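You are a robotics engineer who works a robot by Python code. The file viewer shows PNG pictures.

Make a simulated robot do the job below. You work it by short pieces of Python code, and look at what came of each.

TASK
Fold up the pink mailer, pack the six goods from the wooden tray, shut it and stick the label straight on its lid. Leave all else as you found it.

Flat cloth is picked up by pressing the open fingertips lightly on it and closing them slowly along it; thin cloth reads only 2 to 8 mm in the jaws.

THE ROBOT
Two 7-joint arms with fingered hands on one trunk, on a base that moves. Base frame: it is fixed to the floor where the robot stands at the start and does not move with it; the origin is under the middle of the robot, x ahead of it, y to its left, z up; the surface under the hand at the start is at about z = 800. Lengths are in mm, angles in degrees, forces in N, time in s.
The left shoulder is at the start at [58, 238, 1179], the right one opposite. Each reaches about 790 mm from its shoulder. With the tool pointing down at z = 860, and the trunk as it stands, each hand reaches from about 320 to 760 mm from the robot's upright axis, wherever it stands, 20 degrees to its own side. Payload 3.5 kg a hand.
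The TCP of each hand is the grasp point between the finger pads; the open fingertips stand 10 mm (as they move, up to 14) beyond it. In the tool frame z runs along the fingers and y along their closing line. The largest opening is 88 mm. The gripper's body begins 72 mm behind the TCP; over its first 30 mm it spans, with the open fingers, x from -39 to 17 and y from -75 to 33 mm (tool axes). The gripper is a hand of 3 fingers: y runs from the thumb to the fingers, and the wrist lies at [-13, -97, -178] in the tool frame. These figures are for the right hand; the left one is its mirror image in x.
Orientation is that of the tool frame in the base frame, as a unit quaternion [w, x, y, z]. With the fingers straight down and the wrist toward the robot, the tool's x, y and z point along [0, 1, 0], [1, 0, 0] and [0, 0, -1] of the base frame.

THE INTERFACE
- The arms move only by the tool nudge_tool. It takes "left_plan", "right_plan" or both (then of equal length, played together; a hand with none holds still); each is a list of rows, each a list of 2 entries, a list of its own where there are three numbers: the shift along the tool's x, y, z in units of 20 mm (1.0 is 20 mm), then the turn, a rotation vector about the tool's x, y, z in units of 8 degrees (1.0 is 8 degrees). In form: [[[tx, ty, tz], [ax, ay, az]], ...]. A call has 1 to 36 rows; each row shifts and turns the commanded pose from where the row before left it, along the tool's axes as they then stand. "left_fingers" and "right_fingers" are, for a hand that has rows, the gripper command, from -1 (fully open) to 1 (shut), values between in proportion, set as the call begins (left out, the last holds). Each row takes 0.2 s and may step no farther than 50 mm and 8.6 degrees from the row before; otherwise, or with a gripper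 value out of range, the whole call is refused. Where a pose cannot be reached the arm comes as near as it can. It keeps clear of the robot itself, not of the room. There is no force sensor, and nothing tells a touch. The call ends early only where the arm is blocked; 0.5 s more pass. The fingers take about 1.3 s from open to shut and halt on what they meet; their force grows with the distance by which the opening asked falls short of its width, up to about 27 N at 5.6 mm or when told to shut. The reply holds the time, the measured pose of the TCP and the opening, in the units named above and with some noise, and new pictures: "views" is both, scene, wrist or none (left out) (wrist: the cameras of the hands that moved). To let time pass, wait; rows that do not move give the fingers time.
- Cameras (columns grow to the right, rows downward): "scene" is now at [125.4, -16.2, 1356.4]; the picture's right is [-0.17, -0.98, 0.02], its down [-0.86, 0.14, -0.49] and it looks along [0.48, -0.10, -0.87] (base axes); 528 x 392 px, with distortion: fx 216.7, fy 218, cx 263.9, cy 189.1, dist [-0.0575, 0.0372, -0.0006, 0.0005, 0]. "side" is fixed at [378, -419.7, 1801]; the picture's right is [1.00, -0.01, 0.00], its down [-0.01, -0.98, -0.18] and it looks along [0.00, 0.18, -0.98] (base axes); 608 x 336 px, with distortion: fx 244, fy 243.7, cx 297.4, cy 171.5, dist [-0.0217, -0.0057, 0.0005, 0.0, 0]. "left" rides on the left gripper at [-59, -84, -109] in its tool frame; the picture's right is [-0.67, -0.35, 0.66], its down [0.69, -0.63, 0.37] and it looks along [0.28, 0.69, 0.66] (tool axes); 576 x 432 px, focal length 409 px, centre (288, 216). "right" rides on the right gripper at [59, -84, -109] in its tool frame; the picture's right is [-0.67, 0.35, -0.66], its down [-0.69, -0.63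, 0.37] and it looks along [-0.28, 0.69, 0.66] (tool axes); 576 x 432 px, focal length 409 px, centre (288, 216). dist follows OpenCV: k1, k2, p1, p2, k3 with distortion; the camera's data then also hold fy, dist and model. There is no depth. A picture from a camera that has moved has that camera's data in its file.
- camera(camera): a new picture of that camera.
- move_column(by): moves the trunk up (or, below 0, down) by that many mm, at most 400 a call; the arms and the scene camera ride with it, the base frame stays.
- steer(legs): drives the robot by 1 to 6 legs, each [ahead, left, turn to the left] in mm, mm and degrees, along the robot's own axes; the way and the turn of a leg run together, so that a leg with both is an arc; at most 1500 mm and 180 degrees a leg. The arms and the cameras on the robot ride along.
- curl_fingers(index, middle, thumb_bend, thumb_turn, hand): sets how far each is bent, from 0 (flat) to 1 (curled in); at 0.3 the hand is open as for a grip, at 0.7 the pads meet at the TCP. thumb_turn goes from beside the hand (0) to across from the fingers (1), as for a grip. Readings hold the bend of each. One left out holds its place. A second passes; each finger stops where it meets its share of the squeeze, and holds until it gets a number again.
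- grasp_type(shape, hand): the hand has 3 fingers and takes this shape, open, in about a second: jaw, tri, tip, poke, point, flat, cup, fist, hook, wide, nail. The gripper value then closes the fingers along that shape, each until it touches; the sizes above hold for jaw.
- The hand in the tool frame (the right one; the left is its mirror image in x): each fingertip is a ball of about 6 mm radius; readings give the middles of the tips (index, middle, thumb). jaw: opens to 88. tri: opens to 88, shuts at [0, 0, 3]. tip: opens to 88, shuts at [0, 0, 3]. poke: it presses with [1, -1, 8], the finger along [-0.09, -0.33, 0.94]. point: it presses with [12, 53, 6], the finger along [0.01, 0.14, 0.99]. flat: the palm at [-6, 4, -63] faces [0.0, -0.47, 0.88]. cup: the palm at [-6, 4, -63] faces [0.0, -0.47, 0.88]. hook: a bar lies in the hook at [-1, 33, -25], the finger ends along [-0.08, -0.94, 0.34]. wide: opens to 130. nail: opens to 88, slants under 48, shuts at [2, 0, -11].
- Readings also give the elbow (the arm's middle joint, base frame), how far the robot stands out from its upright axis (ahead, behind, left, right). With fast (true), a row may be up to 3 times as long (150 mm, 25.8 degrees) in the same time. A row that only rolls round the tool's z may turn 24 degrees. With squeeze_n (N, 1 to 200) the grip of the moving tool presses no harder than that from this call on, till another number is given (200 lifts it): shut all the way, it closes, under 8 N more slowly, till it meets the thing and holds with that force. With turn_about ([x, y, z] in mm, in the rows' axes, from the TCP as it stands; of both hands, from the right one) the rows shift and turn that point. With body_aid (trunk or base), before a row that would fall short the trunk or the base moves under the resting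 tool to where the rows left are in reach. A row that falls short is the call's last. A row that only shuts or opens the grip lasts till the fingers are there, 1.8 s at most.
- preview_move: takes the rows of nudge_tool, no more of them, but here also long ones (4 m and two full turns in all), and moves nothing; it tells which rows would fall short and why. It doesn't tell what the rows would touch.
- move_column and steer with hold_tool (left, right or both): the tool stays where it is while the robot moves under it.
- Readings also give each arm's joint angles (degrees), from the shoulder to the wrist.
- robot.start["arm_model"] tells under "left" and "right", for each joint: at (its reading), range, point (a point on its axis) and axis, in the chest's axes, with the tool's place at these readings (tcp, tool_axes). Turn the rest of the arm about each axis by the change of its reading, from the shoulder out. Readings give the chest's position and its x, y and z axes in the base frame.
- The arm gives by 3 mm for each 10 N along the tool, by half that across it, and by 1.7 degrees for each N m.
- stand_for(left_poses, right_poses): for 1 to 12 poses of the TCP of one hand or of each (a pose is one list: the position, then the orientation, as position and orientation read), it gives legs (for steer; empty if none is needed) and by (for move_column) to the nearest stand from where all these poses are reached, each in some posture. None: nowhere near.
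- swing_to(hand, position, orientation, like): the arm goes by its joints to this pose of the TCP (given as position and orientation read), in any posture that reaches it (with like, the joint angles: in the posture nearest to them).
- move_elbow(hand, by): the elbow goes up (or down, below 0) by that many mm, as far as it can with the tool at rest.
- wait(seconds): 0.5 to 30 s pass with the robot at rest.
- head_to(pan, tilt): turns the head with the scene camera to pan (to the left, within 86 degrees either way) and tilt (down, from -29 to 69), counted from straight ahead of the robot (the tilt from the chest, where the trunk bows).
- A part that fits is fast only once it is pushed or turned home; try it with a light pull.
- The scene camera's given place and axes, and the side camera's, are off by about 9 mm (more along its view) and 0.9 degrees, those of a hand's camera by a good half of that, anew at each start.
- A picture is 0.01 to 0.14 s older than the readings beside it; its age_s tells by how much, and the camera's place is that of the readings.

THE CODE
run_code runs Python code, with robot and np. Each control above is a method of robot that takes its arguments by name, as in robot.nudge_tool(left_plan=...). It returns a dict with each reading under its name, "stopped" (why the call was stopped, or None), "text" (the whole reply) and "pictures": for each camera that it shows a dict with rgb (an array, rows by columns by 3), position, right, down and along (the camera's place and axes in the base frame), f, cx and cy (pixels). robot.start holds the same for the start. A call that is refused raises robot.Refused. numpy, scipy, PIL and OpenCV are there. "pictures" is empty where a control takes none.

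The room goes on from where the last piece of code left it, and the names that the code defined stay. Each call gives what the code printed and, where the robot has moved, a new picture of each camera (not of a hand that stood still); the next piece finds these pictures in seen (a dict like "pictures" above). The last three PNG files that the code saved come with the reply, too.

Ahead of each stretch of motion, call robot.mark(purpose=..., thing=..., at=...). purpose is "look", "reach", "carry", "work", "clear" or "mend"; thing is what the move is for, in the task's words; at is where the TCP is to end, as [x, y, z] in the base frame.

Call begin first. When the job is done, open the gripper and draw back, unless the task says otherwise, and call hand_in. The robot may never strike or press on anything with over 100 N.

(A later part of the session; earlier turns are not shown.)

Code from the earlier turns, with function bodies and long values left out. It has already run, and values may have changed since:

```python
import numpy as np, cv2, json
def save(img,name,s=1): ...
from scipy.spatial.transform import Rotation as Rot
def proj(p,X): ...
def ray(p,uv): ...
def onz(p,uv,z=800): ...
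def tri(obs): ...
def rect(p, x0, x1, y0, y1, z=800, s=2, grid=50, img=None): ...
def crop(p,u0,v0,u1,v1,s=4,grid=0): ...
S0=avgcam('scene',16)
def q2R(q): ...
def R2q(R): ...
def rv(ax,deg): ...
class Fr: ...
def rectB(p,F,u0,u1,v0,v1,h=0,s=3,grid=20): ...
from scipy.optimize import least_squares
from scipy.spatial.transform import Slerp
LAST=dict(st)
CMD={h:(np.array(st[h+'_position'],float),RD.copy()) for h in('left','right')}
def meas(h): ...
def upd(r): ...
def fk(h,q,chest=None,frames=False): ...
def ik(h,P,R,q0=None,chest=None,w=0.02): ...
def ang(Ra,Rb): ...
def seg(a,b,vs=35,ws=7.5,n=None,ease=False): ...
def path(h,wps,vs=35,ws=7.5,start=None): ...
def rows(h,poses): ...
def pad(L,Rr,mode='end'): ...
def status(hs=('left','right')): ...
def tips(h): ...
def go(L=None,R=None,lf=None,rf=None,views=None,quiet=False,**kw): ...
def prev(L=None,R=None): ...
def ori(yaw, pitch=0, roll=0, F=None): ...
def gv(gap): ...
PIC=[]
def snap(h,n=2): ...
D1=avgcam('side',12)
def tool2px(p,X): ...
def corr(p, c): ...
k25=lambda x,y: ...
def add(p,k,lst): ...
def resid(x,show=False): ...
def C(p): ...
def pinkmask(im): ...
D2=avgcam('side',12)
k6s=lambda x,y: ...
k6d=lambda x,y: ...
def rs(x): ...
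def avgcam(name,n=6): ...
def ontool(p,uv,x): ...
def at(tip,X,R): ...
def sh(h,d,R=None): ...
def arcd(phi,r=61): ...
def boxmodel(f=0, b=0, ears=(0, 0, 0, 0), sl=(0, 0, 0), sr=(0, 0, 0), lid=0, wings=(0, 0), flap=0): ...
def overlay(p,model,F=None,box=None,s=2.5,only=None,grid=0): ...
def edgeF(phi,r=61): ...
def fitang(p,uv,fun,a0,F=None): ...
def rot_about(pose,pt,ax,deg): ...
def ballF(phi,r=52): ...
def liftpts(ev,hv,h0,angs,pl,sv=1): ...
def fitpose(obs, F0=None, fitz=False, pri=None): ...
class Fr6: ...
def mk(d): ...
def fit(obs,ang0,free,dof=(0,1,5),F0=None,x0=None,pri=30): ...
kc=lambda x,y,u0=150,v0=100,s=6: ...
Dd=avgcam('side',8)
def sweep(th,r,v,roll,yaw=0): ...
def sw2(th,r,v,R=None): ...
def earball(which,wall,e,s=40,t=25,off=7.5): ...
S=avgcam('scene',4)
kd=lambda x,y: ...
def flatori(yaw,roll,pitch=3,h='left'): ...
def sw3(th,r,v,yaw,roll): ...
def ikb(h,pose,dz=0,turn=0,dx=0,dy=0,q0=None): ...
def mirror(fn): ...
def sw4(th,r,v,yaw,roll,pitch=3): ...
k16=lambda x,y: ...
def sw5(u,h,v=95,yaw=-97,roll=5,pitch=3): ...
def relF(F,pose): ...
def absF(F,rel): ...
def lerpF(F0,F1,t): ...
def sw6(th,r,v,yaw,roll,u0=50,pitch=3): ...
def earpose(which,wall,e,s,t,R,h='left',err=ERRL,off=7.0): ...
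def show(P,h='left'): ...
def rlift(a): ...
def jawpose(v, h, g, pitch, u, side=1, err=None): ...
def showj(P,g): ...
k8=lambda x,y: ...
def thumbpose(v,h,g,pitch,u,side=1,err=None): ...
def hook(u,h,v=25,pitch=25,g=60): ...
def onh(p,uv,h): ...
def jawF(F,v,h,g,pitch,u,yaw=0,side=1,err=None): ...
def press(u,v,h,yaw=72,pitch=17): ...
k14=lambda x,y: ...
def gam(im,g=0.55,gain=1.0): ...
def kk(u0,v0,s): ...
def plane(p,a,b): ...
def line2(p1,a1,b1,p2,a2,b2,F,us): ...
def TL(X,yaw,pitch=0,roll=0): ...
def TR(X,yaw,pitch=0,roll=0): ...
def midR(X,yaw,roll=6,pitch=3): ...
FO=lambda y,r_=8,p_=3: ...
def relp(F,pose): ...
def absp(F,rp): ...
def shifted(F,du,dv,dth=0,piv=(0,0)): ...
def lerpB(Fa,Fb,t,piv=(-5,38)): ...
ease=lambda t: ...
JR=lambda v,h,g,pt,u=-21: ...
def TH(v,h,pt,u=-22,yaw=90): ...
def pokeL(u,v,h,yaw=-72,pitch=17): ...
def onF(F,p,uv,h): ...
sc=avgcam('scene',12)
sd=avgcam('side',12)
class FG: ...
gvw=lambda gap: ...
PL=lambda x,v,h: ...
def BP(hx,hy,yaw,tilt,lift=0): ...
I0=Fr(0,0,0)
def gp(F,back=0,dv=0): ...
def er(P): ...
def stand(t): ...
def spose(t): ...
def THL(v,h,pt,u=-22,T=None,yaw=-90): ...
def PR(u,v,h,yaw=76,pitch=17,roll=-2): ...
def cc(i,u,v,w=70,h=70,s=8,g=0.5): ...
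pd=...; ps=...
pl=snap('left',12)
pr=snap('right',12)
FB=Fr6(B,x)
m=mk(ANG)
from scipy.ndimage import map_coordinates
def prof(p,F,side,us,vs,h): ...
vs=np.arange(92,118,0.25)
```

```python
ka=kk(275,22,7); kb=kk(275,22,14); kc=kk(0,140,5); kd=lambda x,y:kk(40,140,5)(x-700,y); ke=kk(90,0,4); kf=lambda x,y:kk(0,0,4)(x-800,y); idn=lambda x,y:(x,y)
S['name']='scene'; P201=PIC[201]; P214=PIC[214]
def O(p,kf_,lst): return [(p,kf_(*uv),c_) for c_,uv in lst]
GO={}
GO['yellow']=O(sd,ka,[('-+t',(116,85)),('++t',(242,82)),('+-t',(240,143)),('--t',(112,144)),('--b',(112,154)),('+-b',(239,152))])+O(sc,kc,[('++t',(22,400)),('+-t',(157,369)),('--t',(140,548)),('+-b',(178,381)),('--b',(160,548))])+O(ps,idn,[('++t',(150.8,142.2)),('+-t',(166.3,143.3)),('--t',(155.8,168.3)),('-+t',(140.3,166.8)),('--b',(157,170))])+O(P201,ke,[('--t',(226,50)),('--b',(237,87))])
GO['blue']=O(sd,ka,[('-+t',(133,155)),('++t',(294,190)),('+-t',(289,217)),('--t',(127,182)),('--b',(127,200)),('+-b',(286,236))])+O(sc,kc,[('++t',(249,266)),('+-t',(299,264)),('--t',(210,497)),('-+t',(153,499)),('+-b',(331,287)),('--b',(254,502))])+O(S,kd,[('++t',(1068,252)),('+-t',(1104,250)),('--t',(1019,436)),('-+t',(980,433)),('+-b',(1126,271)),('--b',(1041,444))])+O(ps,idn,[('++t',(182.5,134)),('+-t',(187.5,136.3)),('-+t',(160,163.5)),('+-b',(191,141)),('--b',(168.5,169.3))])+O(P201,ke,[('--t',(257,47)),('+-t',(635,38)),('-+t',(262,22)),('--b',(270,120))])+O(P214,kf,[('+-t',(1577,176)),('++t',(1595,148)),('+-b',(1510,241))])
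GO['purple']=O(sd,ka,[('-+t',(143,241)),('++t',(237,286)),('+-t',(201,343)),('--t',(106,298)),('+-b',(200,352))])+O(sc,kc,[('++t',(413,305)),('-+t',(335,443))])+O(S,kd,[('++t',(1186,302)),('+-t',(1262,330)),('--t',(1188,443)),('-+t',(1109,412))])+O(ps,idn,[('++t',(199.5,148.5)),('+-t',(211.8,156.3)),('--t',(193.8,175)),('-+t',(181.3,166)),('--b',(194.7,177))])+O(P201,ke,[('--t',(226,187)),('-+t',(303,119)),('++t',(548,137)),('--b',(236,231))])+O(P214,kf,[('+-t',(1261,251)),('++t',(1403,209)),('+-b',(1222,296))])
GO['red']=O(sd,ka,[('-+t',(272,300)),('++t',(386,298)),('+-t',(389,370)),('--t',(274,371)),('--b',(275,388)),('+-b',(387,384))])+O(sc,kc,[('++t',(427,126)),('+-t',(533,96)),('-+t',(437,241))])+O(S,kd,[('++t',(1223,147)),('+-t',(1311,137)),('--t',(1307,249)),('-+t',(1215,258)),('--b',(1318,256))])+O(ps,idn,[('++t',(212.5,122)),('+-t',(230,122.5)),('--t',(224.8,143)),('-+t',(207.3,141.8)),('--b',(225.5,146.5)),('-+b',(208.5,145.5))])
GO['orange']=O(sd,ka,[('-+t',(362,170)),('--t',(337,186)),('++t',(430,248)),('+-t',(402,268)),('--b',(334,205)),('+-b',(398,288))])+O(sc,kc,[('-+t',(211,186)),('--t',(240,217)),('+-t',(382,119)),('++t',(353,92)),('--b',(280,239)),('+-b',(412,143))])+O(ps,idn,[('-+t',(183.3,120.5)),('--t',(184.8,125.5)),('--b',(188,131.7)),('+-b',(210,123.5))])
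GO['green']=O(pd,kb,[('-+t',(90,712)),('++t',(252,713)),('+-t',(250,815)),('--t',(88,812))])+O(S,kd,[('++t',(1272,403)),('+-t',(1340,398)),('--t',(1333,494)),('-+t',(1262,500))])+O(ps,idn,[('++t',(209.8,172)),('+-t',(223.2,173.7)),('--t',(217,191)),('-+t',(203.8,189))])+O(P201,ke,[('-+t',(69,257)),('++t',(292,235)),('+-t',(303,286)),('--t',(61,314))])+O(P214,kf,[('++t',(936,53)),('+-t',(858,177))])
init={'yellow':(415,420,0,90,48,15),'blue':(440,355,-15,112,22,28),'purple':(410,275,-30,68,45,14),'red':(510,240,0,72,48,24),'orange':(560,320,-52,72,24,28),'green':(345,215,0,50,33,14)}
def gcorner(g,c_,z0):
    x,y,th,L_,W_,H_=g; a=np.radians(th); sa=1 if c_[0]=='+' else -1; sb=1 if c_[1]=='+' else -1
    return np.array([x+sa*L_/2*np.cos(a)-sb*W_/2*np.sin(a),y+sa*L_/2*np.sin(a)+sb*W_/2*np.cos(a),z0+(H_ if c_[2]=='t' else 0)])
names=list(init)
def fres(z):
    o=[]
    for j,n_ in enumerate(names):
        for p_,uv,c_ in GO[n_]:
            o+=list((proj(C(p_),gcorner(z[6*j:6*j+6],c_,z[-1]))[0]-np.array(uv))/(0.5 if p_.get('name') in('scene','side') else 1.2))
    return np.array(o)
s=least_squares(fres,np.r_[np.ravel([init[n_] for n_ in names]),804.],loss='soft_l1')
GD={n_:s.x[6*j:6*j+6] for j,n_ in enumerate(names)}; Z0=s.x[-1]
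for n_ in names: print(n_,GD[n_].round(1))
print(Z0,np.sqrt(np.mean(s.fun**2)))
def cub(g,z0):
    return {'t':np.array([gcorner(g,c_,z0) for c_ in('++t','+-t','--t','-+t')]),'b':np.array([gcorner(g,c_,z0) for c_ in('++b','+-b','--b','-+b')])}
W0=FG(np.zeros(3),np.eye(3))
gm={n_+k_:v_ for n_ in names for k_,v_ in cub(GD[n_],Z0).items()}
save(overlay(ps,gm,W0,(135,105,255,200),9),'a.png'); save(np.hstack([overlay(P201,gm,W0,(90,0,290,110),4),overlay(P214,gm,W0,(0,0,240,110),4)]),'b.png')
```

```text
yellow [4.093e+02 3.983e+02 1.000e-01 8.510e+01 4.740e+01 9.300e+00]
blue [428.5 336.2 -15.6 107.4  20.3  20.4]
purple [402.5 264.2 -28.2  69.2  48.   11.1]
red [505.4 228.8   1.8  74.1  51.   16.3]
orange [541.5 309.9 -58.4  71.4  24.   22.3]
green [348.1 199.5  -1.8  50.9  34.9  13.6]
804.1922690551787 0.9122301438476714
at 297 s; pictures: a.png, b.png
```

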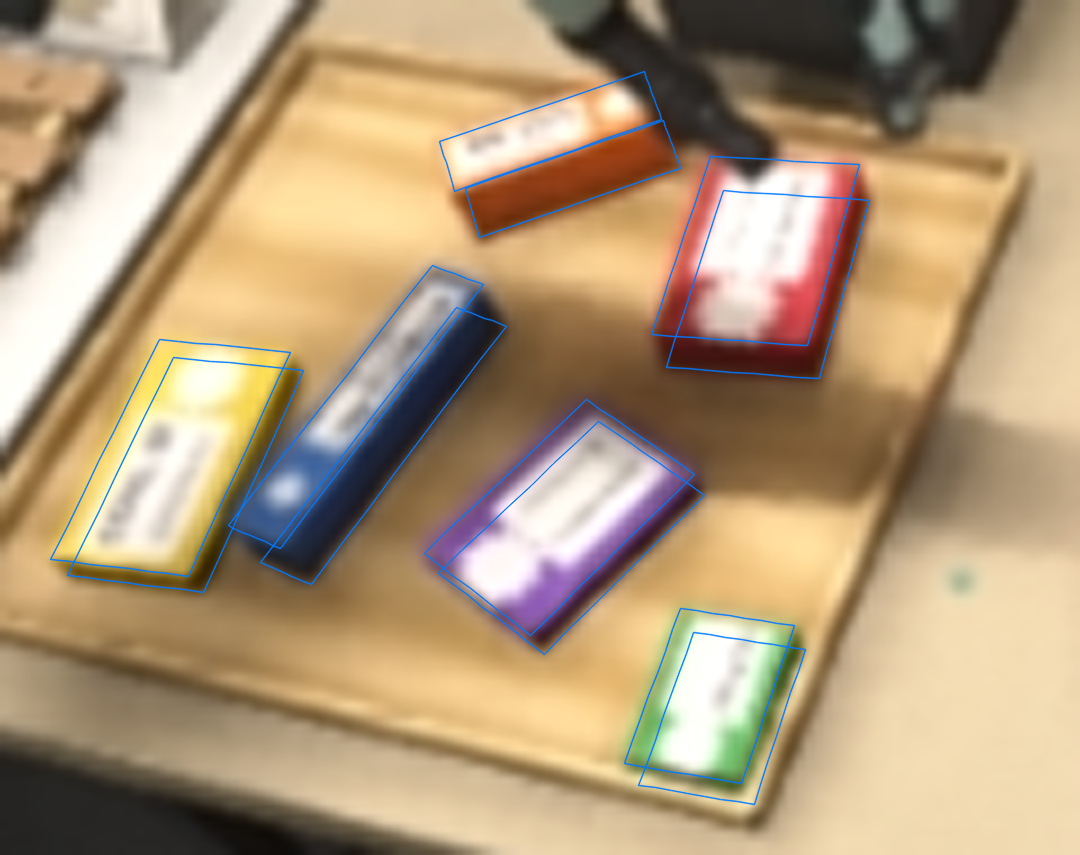

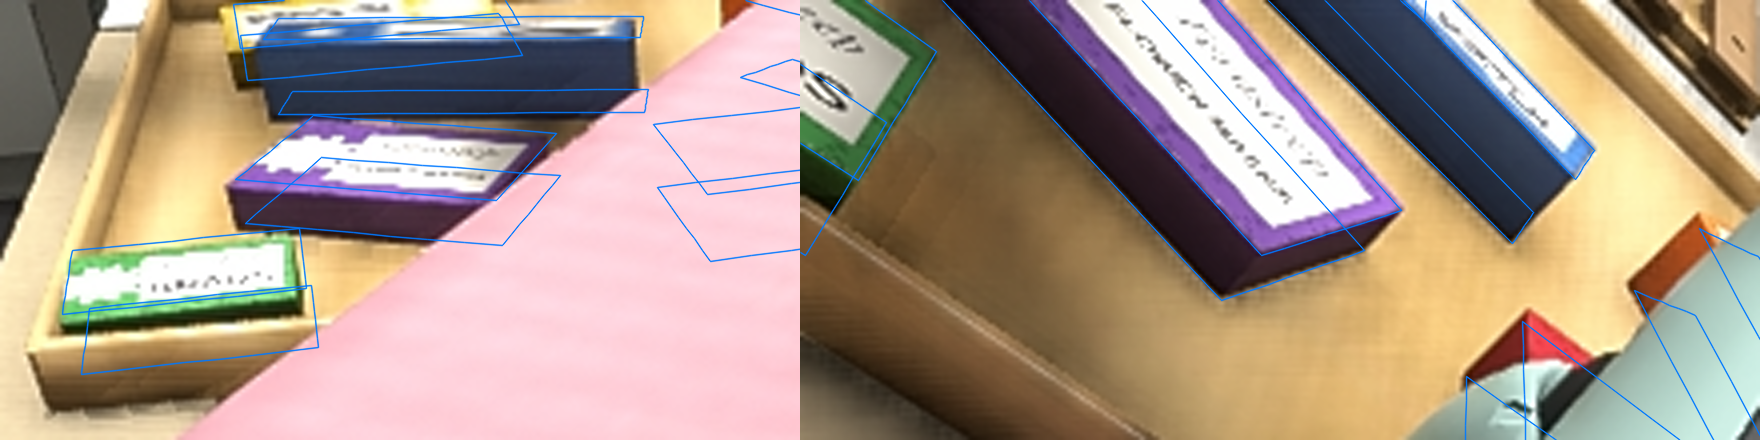

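```python
c=FB.p((0,0,0)); B=Fr(c[0],c[1],-14.9); print(c)
GC=np.array([1,-0.5,3.]); EL=np.array([0.0,1.5,1.7])
def gframe(n_): g=GD[n_]; return FG(np.array([g[0],g[1],Z0]),rv([0,0,1],g[2]))
def grel(da,hz,head,pitch,roll): R_=ori(head,pitch,roll,I0); return (np.array([da,0,hz])-R_@GC,R_)
def tframe(u,v,h,yaw=0): return FG(B.p((u,v,h)),B.R@rv([0,0,1],yaw))
PLAN={'yellow':(grel(2,6.8,-90,0,-7),tframe(2,10,1.7)),
'red':(grel(-4,10.5,-90,2,-8),tframe(3,-53,1.7)),
'purple':(grel(-3,7.2,-90,0,-7),tframe(3,-53,18.0)),
'orange':(grel(-4,14,-90,-10,-10),tframe(3,58,1.7)),
'orange2':(grel(0,14,90,8,-5),tframe(3,58,1.7)),
'green':(grel(0,8,-90,0,-7),tframe(2,9,11)),
'blue':(grel(0,12,-90,10,0),tframe(2,28,24.5,90))}
for n_,(rp,T) in PLAN.items():
    for lab,F in(('pick',gframe(n_.rstrip('2'))),('place',T)):
        P=absp(F,rp); q,e,e2=ik('left',*P); fr=fk('left',q,frames=True)[2]
        print(n_,lab,P[0].round(0),q.round(0),round(e,1),round(e2,1),'elb',fr[3].round(0),'wr',fr[6].round(0),B.inv(fr[6]).round(0))
for uv in((134.5,173.5),(168.5,109.5),(248.5,122),(218.5,196.3)): print(onz(C(ps),uv,815).round(0))
print(onz(C(ps),(154,112),800).round(0))
```

```text
[410.70566172 -45.80838408 798.29895286]
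yellow pick [411. 398. 814.] [   9.   57.   17.   84.  139. -130.  -33.] 0.0 0.0 elb [160. 469. 958.] wr [439. 462. 945.] [-103.  498.  145.]
yellow place [416. -37. 812.] [  44.   21.  -24.   92.  105. -114.   -7.] 0.0 0.0 elb [288. 248. 900.] wr [461.  17. 943.] [ 32.  73. 143.]
red pick [501. 228. 818.] [  33.   45.   -1.   81.  124. -119.  -22.] 0.0 0.0 elb [257. 388. 936.] wr [530. 298. 946.] [ 27. 362. 146.]
red place [395. -97. 815.] [  47.   14.  -27.   89.  100. -110.   -5.] 0.0 0.0 elb [288. 208. 899.] wr [443. -39. 944.] [ 29.  15. 144.]
purple pick [399. 265. 814.] [  21.   54.   -4.   97.  144. -134.  -30.] 0.0 0.0 elb [210. 439. 949.] wr [455. 308. 946.] [-49. 353. 146.]
purple place [396. -97. 828.] [  49.   14.  -28.   90.  101. -112.   -2.] 0.0 0.0 elb [295. 206. 906.] wr [441. -43. 960.] [ 28.  10. 160.]
orange pick [538. 313. 821.] [  56.   50.  -27.   53.  144. -161.  -56.] 0.0 0.0 elb [ 334.  356. 1013.] wr [592. 302. 960.] [ 85. 383. 160.]
orange place [424.  10. 819.] [  48.   27.  -27.   92.  113. -123.    1.] 0.0 0.0 elb [307. 270. 923.] wr [470.  38. 957.] [ 36.  97. 157.]
orange2 pick [542. 309. 821.] [  18.   26.   10.  112.   31. -105.   77.] 0.0 0.0 elb [177. 337. 855.] wr [460. 286. 943.] [-38. 334. 143.]
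orange2 place [429.   9. 819.] [  32.  -20.  -17.   92.    7. -161.  160.] 10.4 4.0 elb [158.  81. 866.] wr [382. -54. 933.] [-26. -15. 133.]
green pick [347. 199. 815.] [   8.   46.    3.  120.  121. -113.  -10.] 0.0 0.0 elb [147. 433. 908.] wr [378. 262. 947.] [-110.  289.  147.]
green place [414. -38. 822.] [  45.   21.  -24.   93.  107. -114.   -5.] 0.0 0.0 elb [291. 249. 903.] wr [459.  16. 953.] [ 30.  72. 153.]
blue pick [427. 336. 819.] [  16.   53.   12.   82.  148. -135.  -40.] 0.0 0.0 elb [189. 447. 944.] wr [463. 416. 940.] [-68. 460. 140.]
blue place [420. -20. 840.] [  24.    9.  -31.  125.   25. -114.   71.] 0.0 0.0 elb [177. 225. 833.] wr [340.  14. 960.] [-84.  40. 160.]
[[343. 427. 815.]]
[[582. 421. 815.]]
[[557. 152. 815.]]
[[311. 176. 815.]]
[[581. 481. 800.]]
at 297 s; pictures: none, as the robot has not moved
```

```python
def rect(p_,z,x0,x1,y0,y1,s=3): return rectB(C(p_),FG(np.array([0,0,0.]),np.eye(3)),x0,x1,y0,y1,z,s,20)
save(np.hstack([rect(ps,816,300,600,140,470,2.6),rect(sd,816,300,600,140,470,2.6)]),'a.png')
save(np.hstack([rect(sc,816,300,600,140,470,2.6),rect(S0,816,300,600,140,470,2.6)]),'b.png')
save(np.hstack([rect(P201,816,300,420,150,260,6),rect(P214,816,300,420,150,260,6)]),'c.png')
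```

```text
at 297 s; pictures: a.png, b.png, c.png
```

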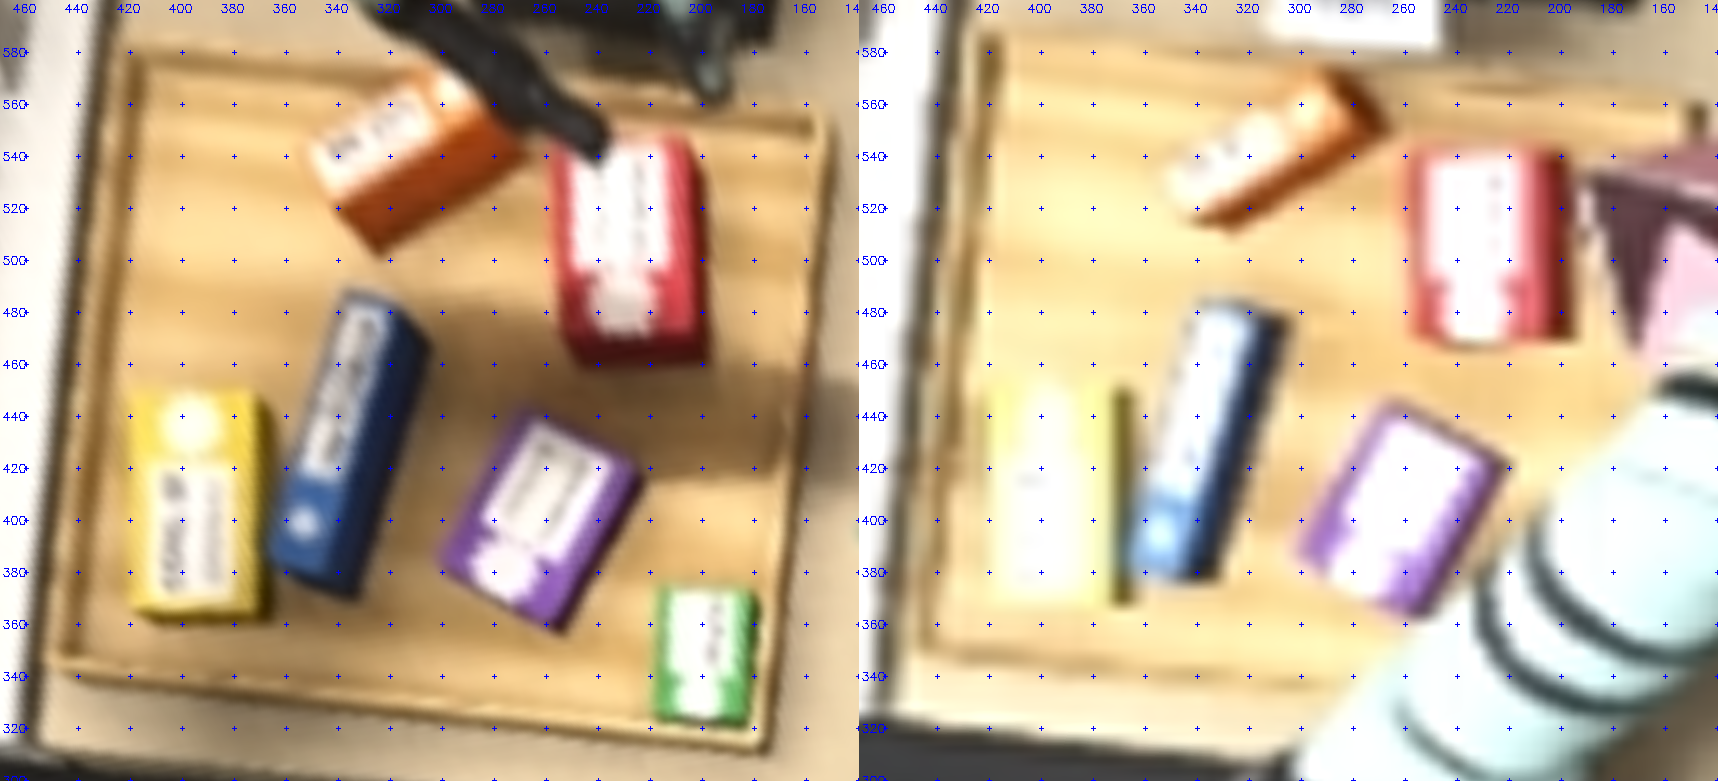

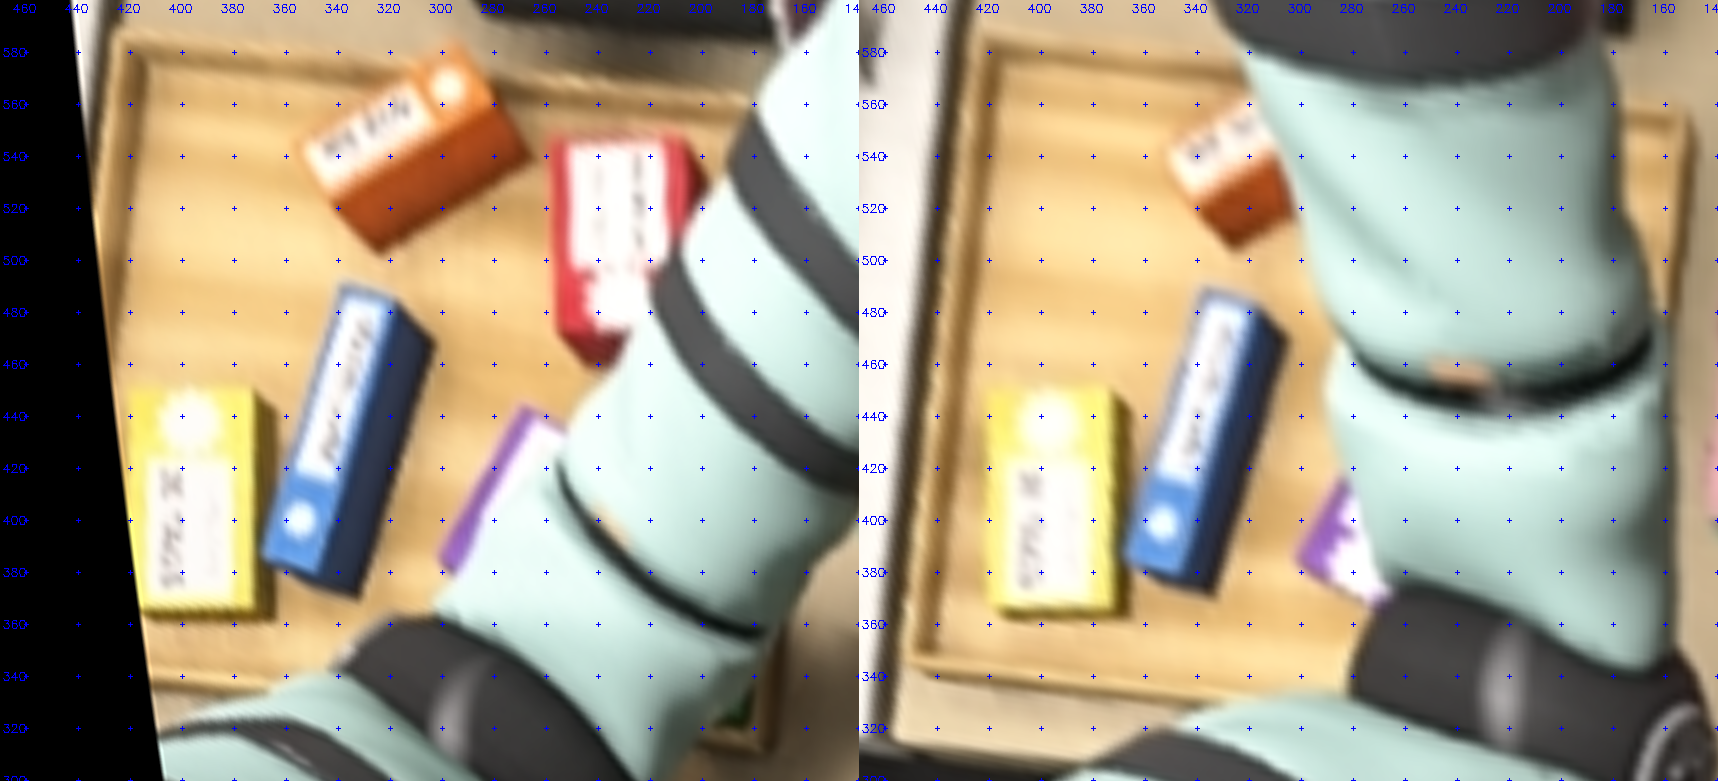

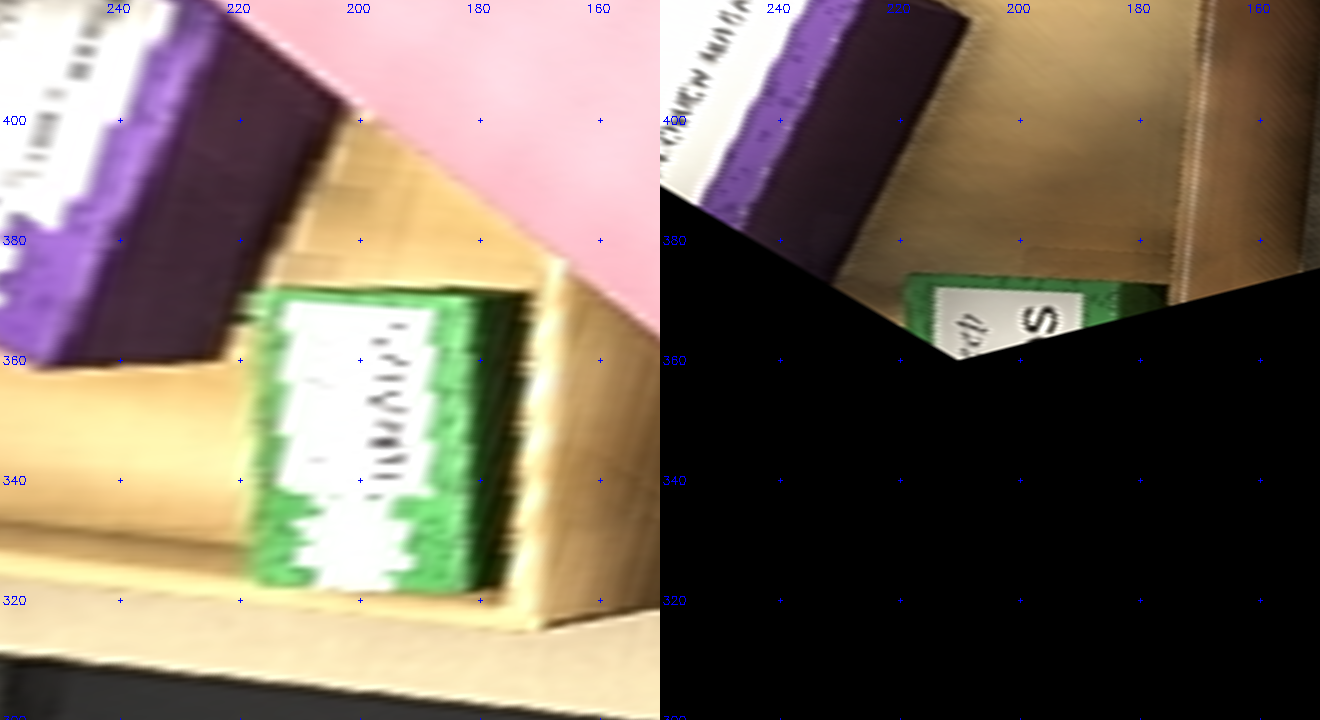

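```python
def cmdp(P,e=None): return (P[0]-(EL if e is None else e),P[1])
def up(P,dz,dx=0,dy=0): return (P[0]+np.array([dx,dy,dz]),P[1])
def gmod(): return {n_+k_:v_ for n_ in GD for k_,v_ in cub(GD[n_],Z0).items()}
rp=grel(-2,6.9,-90,0,-7); Pk=up(absp(gframe('yellow'),rp),0,0,-3)
mid=Slerp([0,1],Rot.from_matrix([CMD['left'][1],Pk[1]]))
Lp=path('left',[(np.array([420,230,955.]),mid(0.3).as_matrix(),30),(np.array([412,345,905.]),mid(0.8).as_matrix(),42),cmdp(up(Pk,55,0,-8))+(32,),cmdp(up(Pk,30))+(16,)])
r=prev(Lp+[cmdp(Pk)])
if 'every row' in r['text']:
    robot.mark(purpose="reach",thing="yellow pack of tags on the wooden tray",at=[float(x) for x in Pk[0]])
    B0=B; B=W0
    r=go(Lp,None,lf=gv(53),squeeze_n=10); B=B0
    pl=snap('left',4)
    save(overlay(pl,gmod(),W0,None,2.4),'a.png')
```

```text
every row is in reach
left fingertips at the last pose, as now bent (base frame): [[398.0, 374.0, 810.0], [413.0, 374.0, 809.0], [404.0, 417.0, 810.0]]
t 299.4
left B [404.6 393.9 841.8] err [-2.   0.6 -0.7] aerr [-0.1  0.2  0.3] gap 53.9 bend [0.46, 0.46, 0.46, 1.0] q [7.1, 58.8, 19.7, 88.3, 144.1, -131.7, -27.6] elb [153.1, 475.6, 969.7]
   tips(B) [[399.1, 361.5, 838.2], [413.6, 361.0, 837.9], [404.2, 427.0, 839.3]] tool [[-5.3, 32.3, 4.3], [9.2, 33.0, 2.8], [0.2, -33.1, 2.4]]
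at 299 s; pictures: scene, left, side, a.png
```

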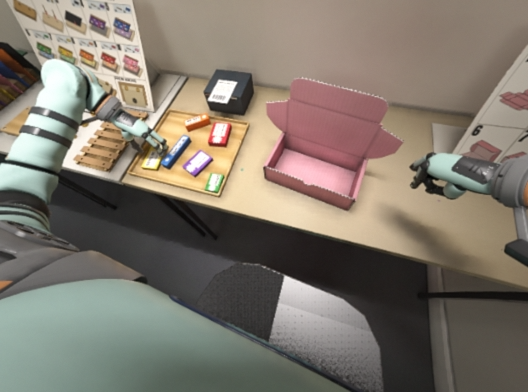

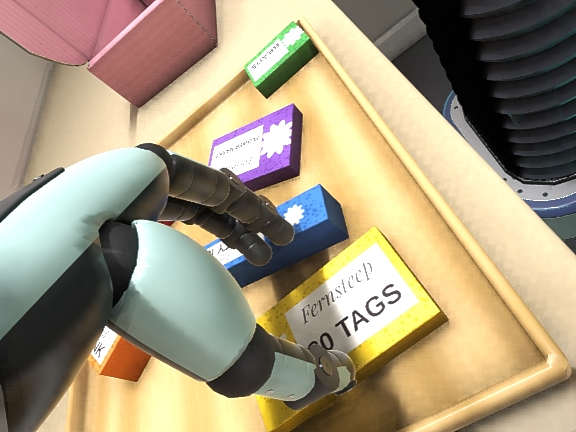

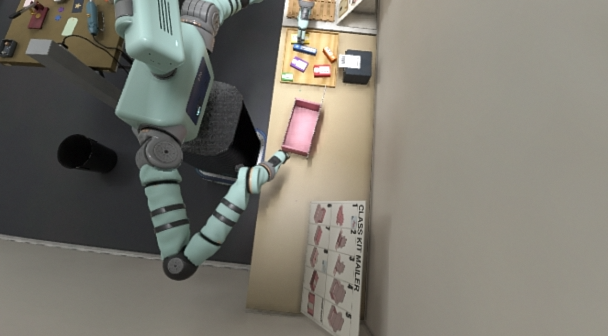

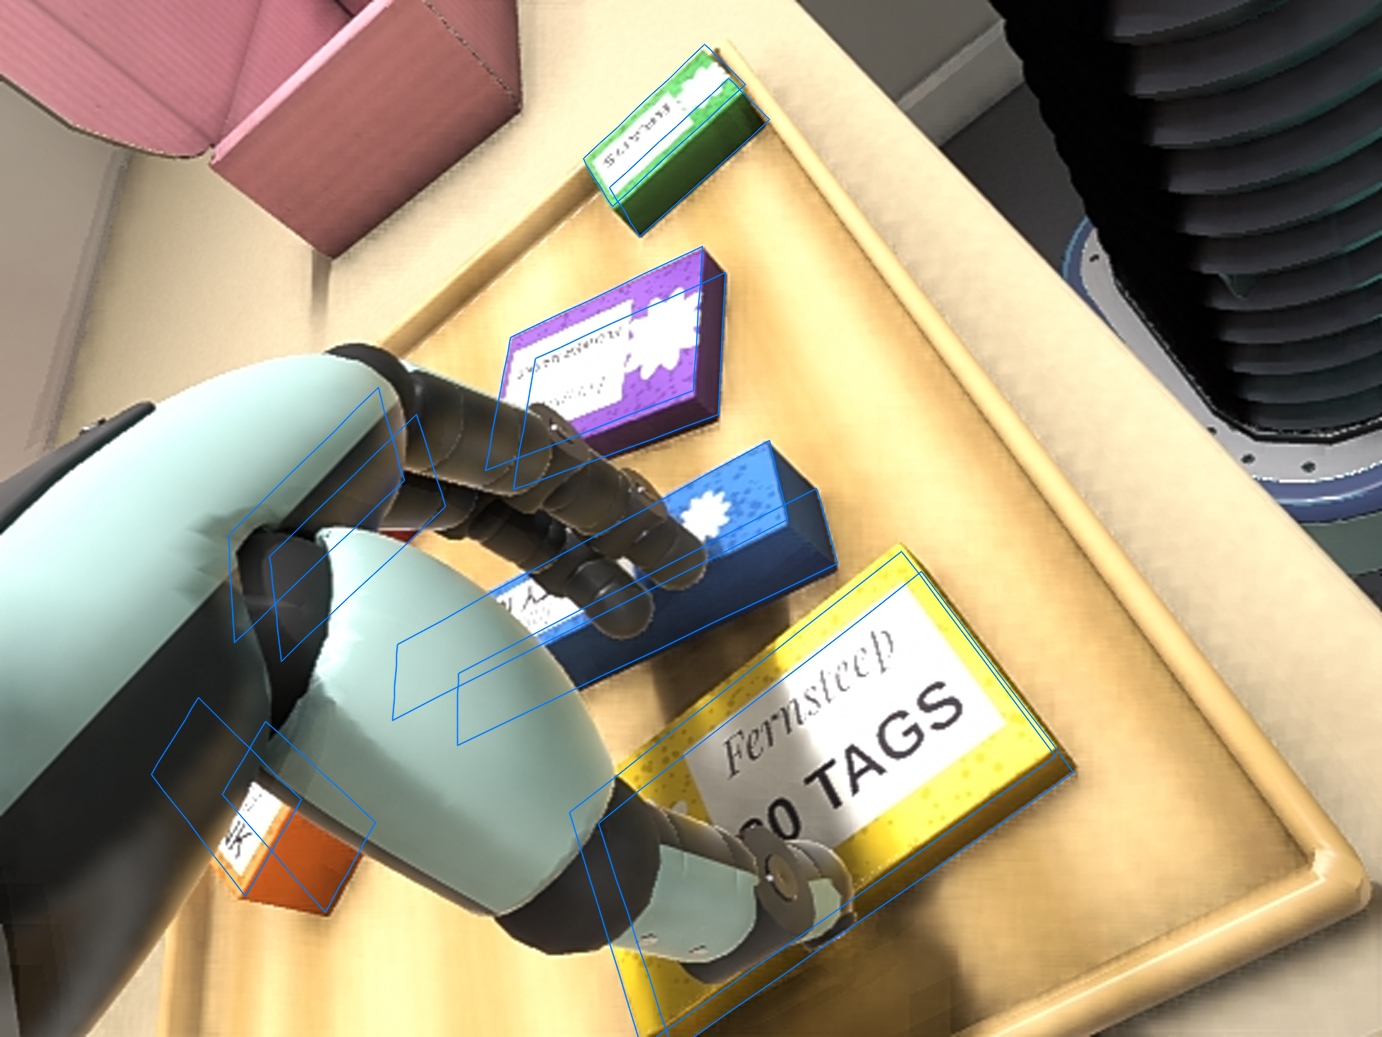

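```python
kz=kk(0,0,2.4)
for uv in((975,1030),(1305,872)): print('rim inner',onz(C(pl),kz(*uv),815).round(1))
for uv in((901,544),(1056,748),(650,750),(860,885)): print('yellow top',onz(C(pl),kz(*uv),813.6).round(1))
print('bottom',onz(C(pl),kz(1075,771),804.2).round(1))
```

```text
rim inner [[398.1 447.5 815. ]]
rim inner [[350.2 452.7 815. ]]
yellow top [[366.  373.5 813.6]]
yellow top [[365.8 421.2 813.6]]
yellow top [[429.6 375.3 813.6]]
yellow top [[403.8 421.1 813.6]]
bottom [[366.3 422.1 804.2]]
at 299 s; pictures: none, as the robot has not moved
```

```python
def wstatus(h='left'):
    p,R_=meas(h); print(h,p.round(1),'err',(p-CMD[h][0]).round(1),'gap',LAST[h+'_finger_gap'],'tips',(np.array(LAST[h+'_fingertips'])@R_.T+p).round(1).tolist(),'q',LAST[h+'_joint angles'])
GD['yellow'][[0,1,4]]=[408.6,397.6,47.8]
Pk=absp(gframe('yellow'),grel(0,6.9,-90,0,-7)); P=(Pk[0]-np.array([-1.5,0.8,0.8]),Pk[1])
Lp=path('left',[up(P,16)+(15,),up(P,5)+(11,),P+(6,)])
r=go(Lp,None,quiet=True); wstatus()
r=go([CMD['left']],None,lf=gv(36),squeeze_n=10,quiet=True); wstatus()
pl=snap('left',3); save(overlay(pl,gmod(),W0,None,2.0),'a.png')
```

```text
left [404.7 396.6 815.5] err [-4.8  0.3  2.1] gap 53.4 tips [[399.2, 364.2, 812.1], [414.1, 364.6, 811.0], [404.3, 429.7, 812.9]] q [8.6, 54.5, 20.0, 84.9, 140.2, -133.7, -30.0]
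left [406.5 395.3 816.3] err [-3.  -1.   2.9] gap 47.6 tips [[402.0, 366.2, 813.4], [415.1, 367.2, 812.3], [405.7, 426.3, 813.7]] q [8.6, 54.4, 20.0, 85.0, 140.2, -133.7, -30.1]
at 302 s; pictures: scene, left, side, a.png
```

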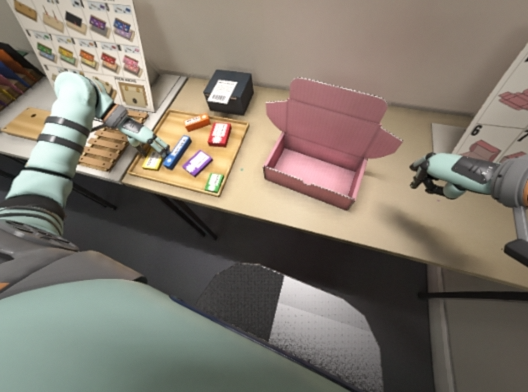

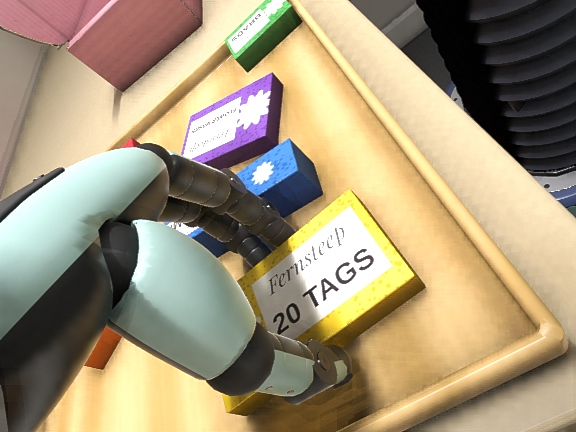

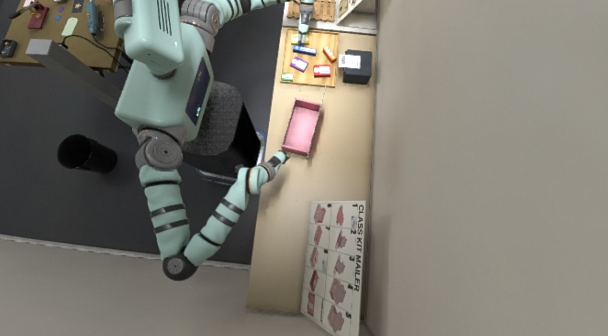

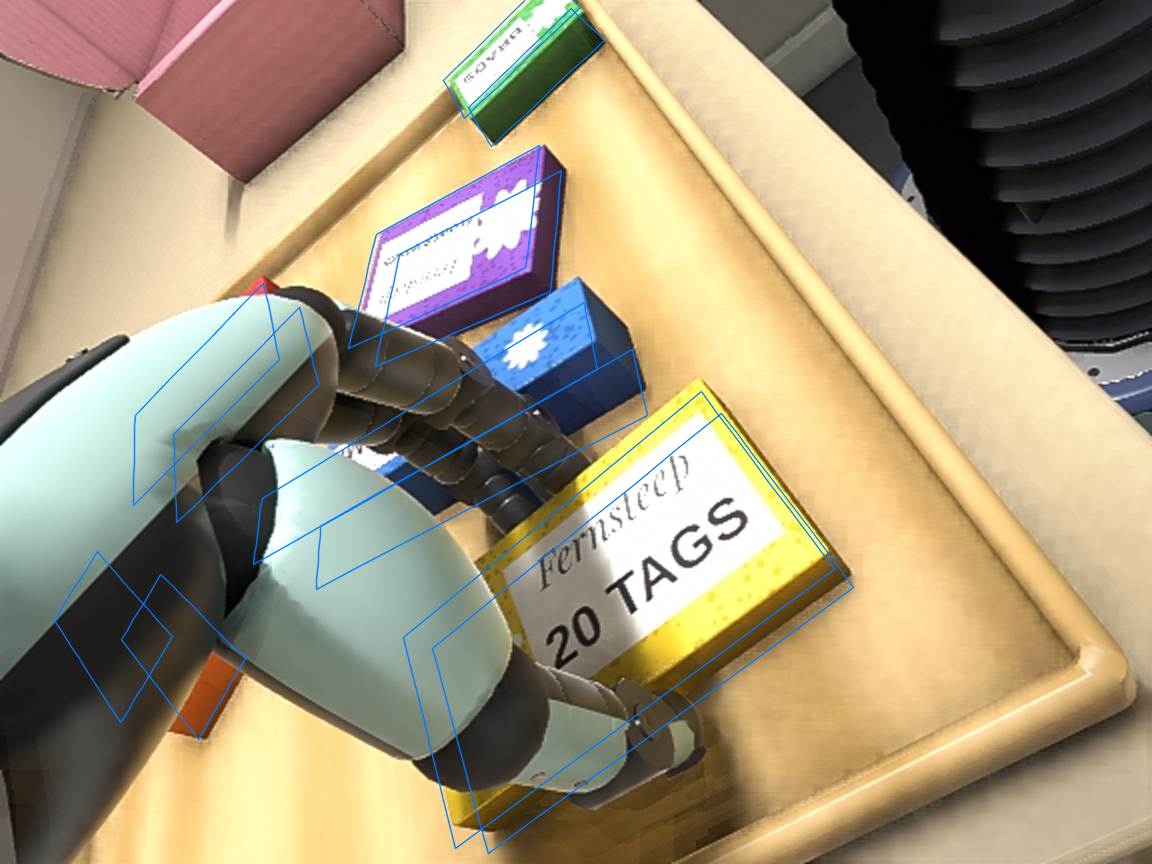

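```python
def lc(g,c_): return np.array([(1 if c_[0]=='+' else -1)*g[3]/2,(1 if c_[1]=='+' else -1)*g[4]/2,g[5] if c_[2]=='t' else 0.])
def fitgood(n_,obs,F0,dof=(0,1,2,3,4,5),extra=None):
    dof=list(dof)
    def f(z):
        x=np.zeros(6); x[dof]=z; F=Fr6(F0,x)
        o=[v for p_,uv,c_ in obs for v in (proj(C(p_),F.p(lc(GD[n_],c_)))[0]-np.array(uv))/(0.6 if p_.get('name') in('scene','side') else 1.5)]
        if extra: o+=list(extra(F))
        return np.r_[o,z/15]
    s=least_squares(f,np.zeros(len(dof)),loss='soft_l1'); x=np.zeros(6); x[dof]=s.x
    print(n_,x.round(1),'res',np.linalg.norm(s.fun[:2*len(obs)].reshape(-1,2),axis=1).round(1)); return Fr6(F0,x)
kz=kk(0,0,2.0)
Fy=fitgood('yellow',O(pl,kz,[('-+b',(851,571)),('-+t',(830,548)),('--t',(701,379)),('++b',(455,826))]),gframe('yellow'))
p,R_=meas('left'); print(Fy.inv(np.array(LAST['left_fingertips'])@R_.T+p).round(1))
save(crop(gam(pl['rgb'],0.7),200,170,440,430,4,20),'a.png')
```

```text
yellow [-1.  -3.   4.2  1.2 -6.  -0.3] res [1.6 0.4 0.5 0.3]
[[ -5.  -28.2   6.2]
 [  8.  -27.3   3.7]
 [ -1.4  31.8   4.8]]
at 302 s; pictures: a.png
```

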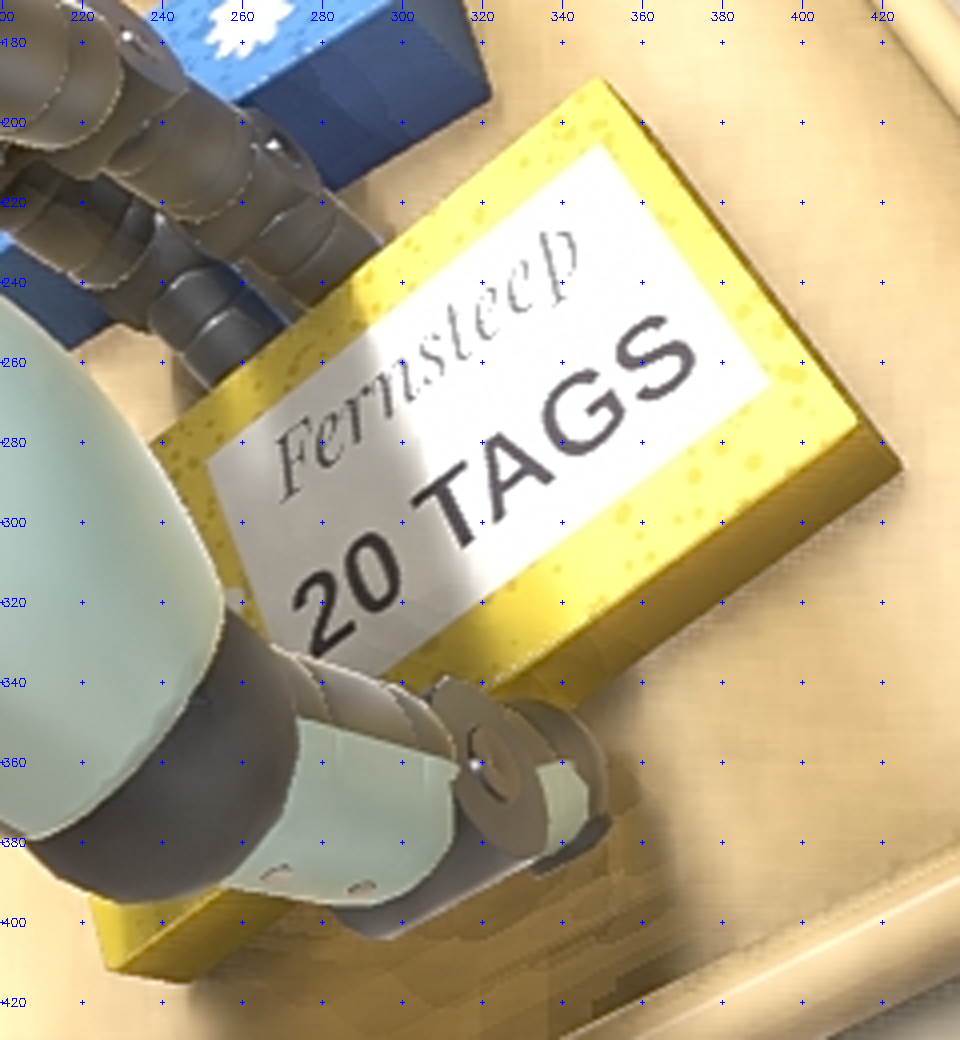

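```python
Fy=fitgood('yellow',O(pl,idn,[('-+b',(425,286)),('-+t',(414.5,275)),('--t',(350,188.5)),('++t',(227,412)),('++b',(246,415))]),gframe('yellow'))
p,R_=meas('left'); print(Fy.inv(np.array(LAST['left_fingertips'])@R_.T+p).round(1))
rpY=relp(Fy,meas('left')); T=tframe(1,10,1.7); Pp=absp(T,rpY); print(B.inv(Pp[0]).round(1),np.degrees(Rot.from_matrix(B.R.T@Pp[1]@ori(-90,0,-7,I0).T).as_rotvec()).round(1))
```

```text
yellow [-1.7 -2.8 -0.2  0.7  1.2 -1. ] res [0.7 0.4 0.4 0.8 0.9]
[[ -4.6 -28.5   9.6]
 [  8.5 -27.3   8.8]
 [ -1.9  31.6   9.3]]
[ 0.4 10.7 14. ] [-1.2 -1.2  1.3]
at 302 s; pictures: none, as the robot has not moved
```

```python
r=go([up(CMD['left'],-2),up(CMD['left'],-3.3)],None,lf=gv(50),quiet=True); wstatus()
r=go([CMD['left']],None,lf=gv(36),squeeze_n=10,quiet=True); wstatus()
pl=snap('left',3); save(crop(gam(pl['rgb'],0.7),200,170,440,430,4,20),'a.png')
```

```text
left [407.6 396.7 814.7] err [-1.9  0.4  4.6] gap 48.8 tips [[401.6, 365.1, 811.8], [416.1, 366.6, 811.6], [407.3, 426.6, 811.0]] q [9.0, 54.3, 19.9, 84.3, 140.0, -133.8, -30.6]
left [407.9 395.  815. ] err [-1.6 -1.3  4.9] gap 47.9 tips [[403.2, 367.0, 811.2], [416.5, 366.1, 811.2], [406.9, 426.2, 811.5]] q [9.0, 54.3, 19.9, 84.2, 140.2, -133.8, -30.7]
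at 303 s; pictures: scene, side, a.png
```

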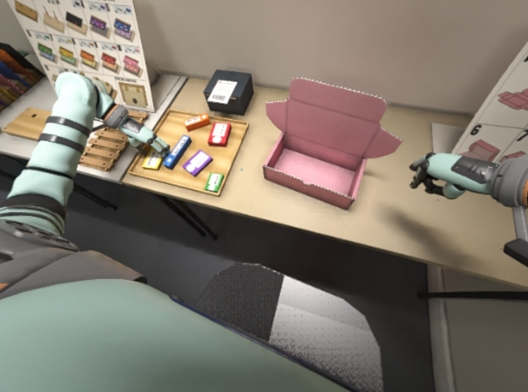

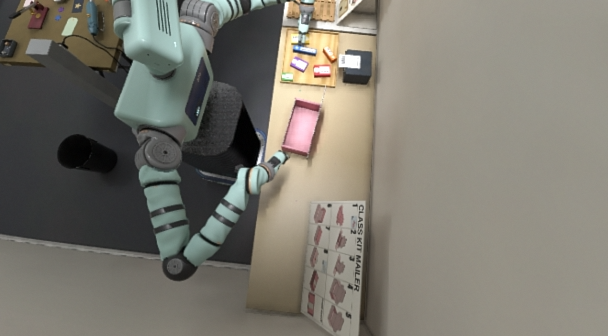

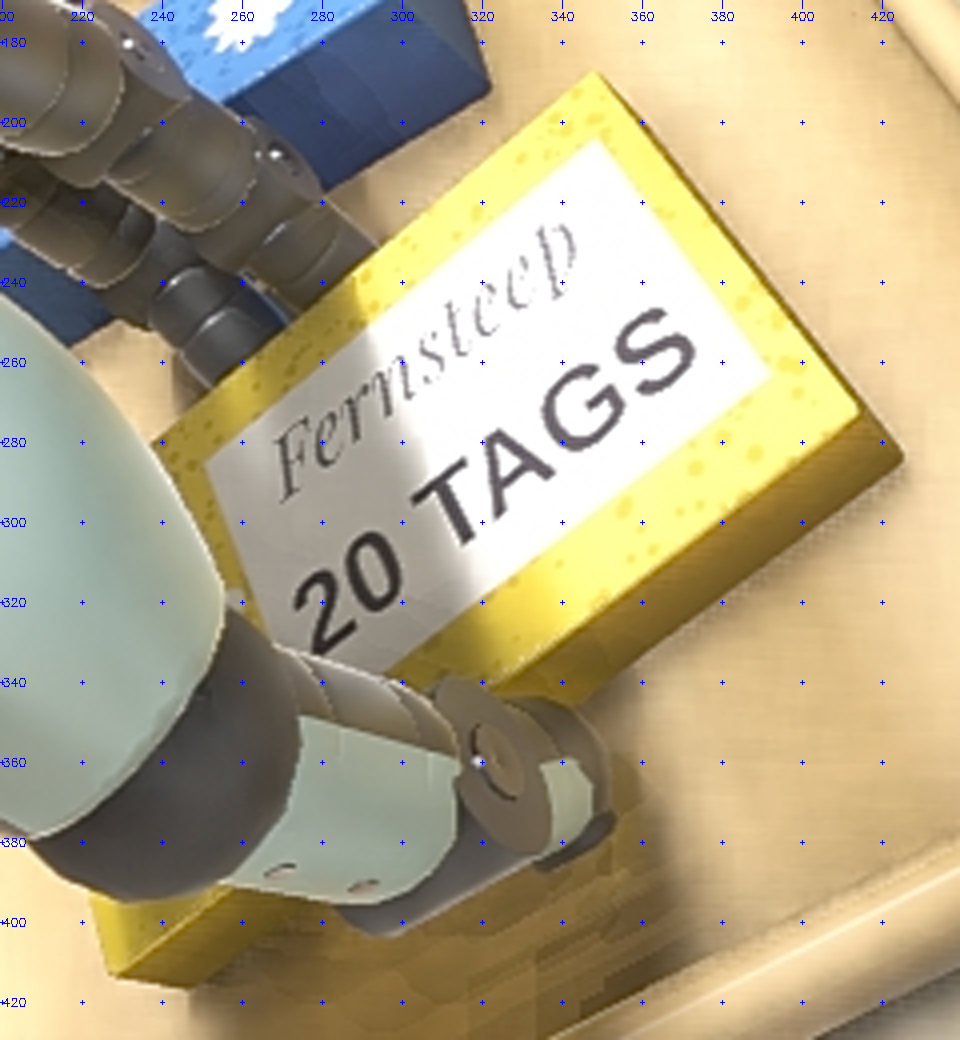

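```python
def carry(Pplace,h_tray=45,hv=92,v_in=125,vs=42,u_in=None,wmid=0.6):
    P0=CMD['left']; sl=Slerp([0,1],Rot.from_matrix([P0[1],Pplace[1]])); X=B.inv(Pplace[0]); X0=B.inv(P0[0])
    u_in=min(X[0],0)-4 if u_in is None else u_in
    way=[up(P0,8)+(8,),up(P0,28)+(20,)]
    mid_=np.array([(X0[0]+2*u_in)/3,(X0[1]+v_in)/2+10,max(h_tray+30,hv-8)])
    way+=[(B.p(mid_),sl(wmid).as_matrix(),vs),(B.p((u_in,v_in,hv)),sl(min(1,wmid+0.35)).as_matrix(),vs),(B.p((X[0]-1,min(X[1]+22,v_in-25),hv-4)),Pplace[1],vs),(B.p((X[0],X[1]+2,max(X[2]+32,60))),Pplace[1],26),up(Pplace,10)+(20,),up(Pplace,2.5)+(8,),Pplace]
    return path('left',way,ws=8)
Pp=(B.p((0.5,10.5,12.4))-np.array([-1,1.5,1.8]),rv([0,0,1],1.0)@ori(-90,0,-7))
Lp=carry(Pp); print(len(Lp)); r=prev(Lp)
if 'every row' in r['text']:
    robot.mark(purpose="carry",thing="yellow pack of tags into the pink mailer",at=[float(x) for x in Pp[0]])
    r=go(Lp,None)
    pl=snap('left',10); ps=avgcam('scene',4)
    save(overlay(pl,m,B,None,2.0,only=['floor','front','back','innerR']),'a.png'); save(crop(ps,135,70,420,220,4),'b.png')
```

```text
19
every row is in reach
left fingertips at the last pose, as now bent (base frame): [[403.0, -61.0, 809.0], [417.0, -66.0, 808.0], [422.0, -5.0, 809.0]]
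t 307.4
left B [ 2.  11.8 13.1] err [0.2 2.5 2.5] aerr [-0.1  0.   0.4] gap 42.9 bend [0.52, 0.52, 0.52, 1.0] q [43.2, 21.1, -23.0, 94.0, 105.1, -114.0, -5.4] elb [282.7, 254.1, 897.9]
   tips(B) [[-3.4, -14.5, 10.6], [10.2, -15.4, 10.9], [0.5, 41.1, 11.4]] tool [[-5.7, 26.2, 3.3], [7.7, 27.4, 1.3], [-0.6, -29.3, 1.7]]
at 307 s; pictures: scene, left, side, a.png, b.png
```

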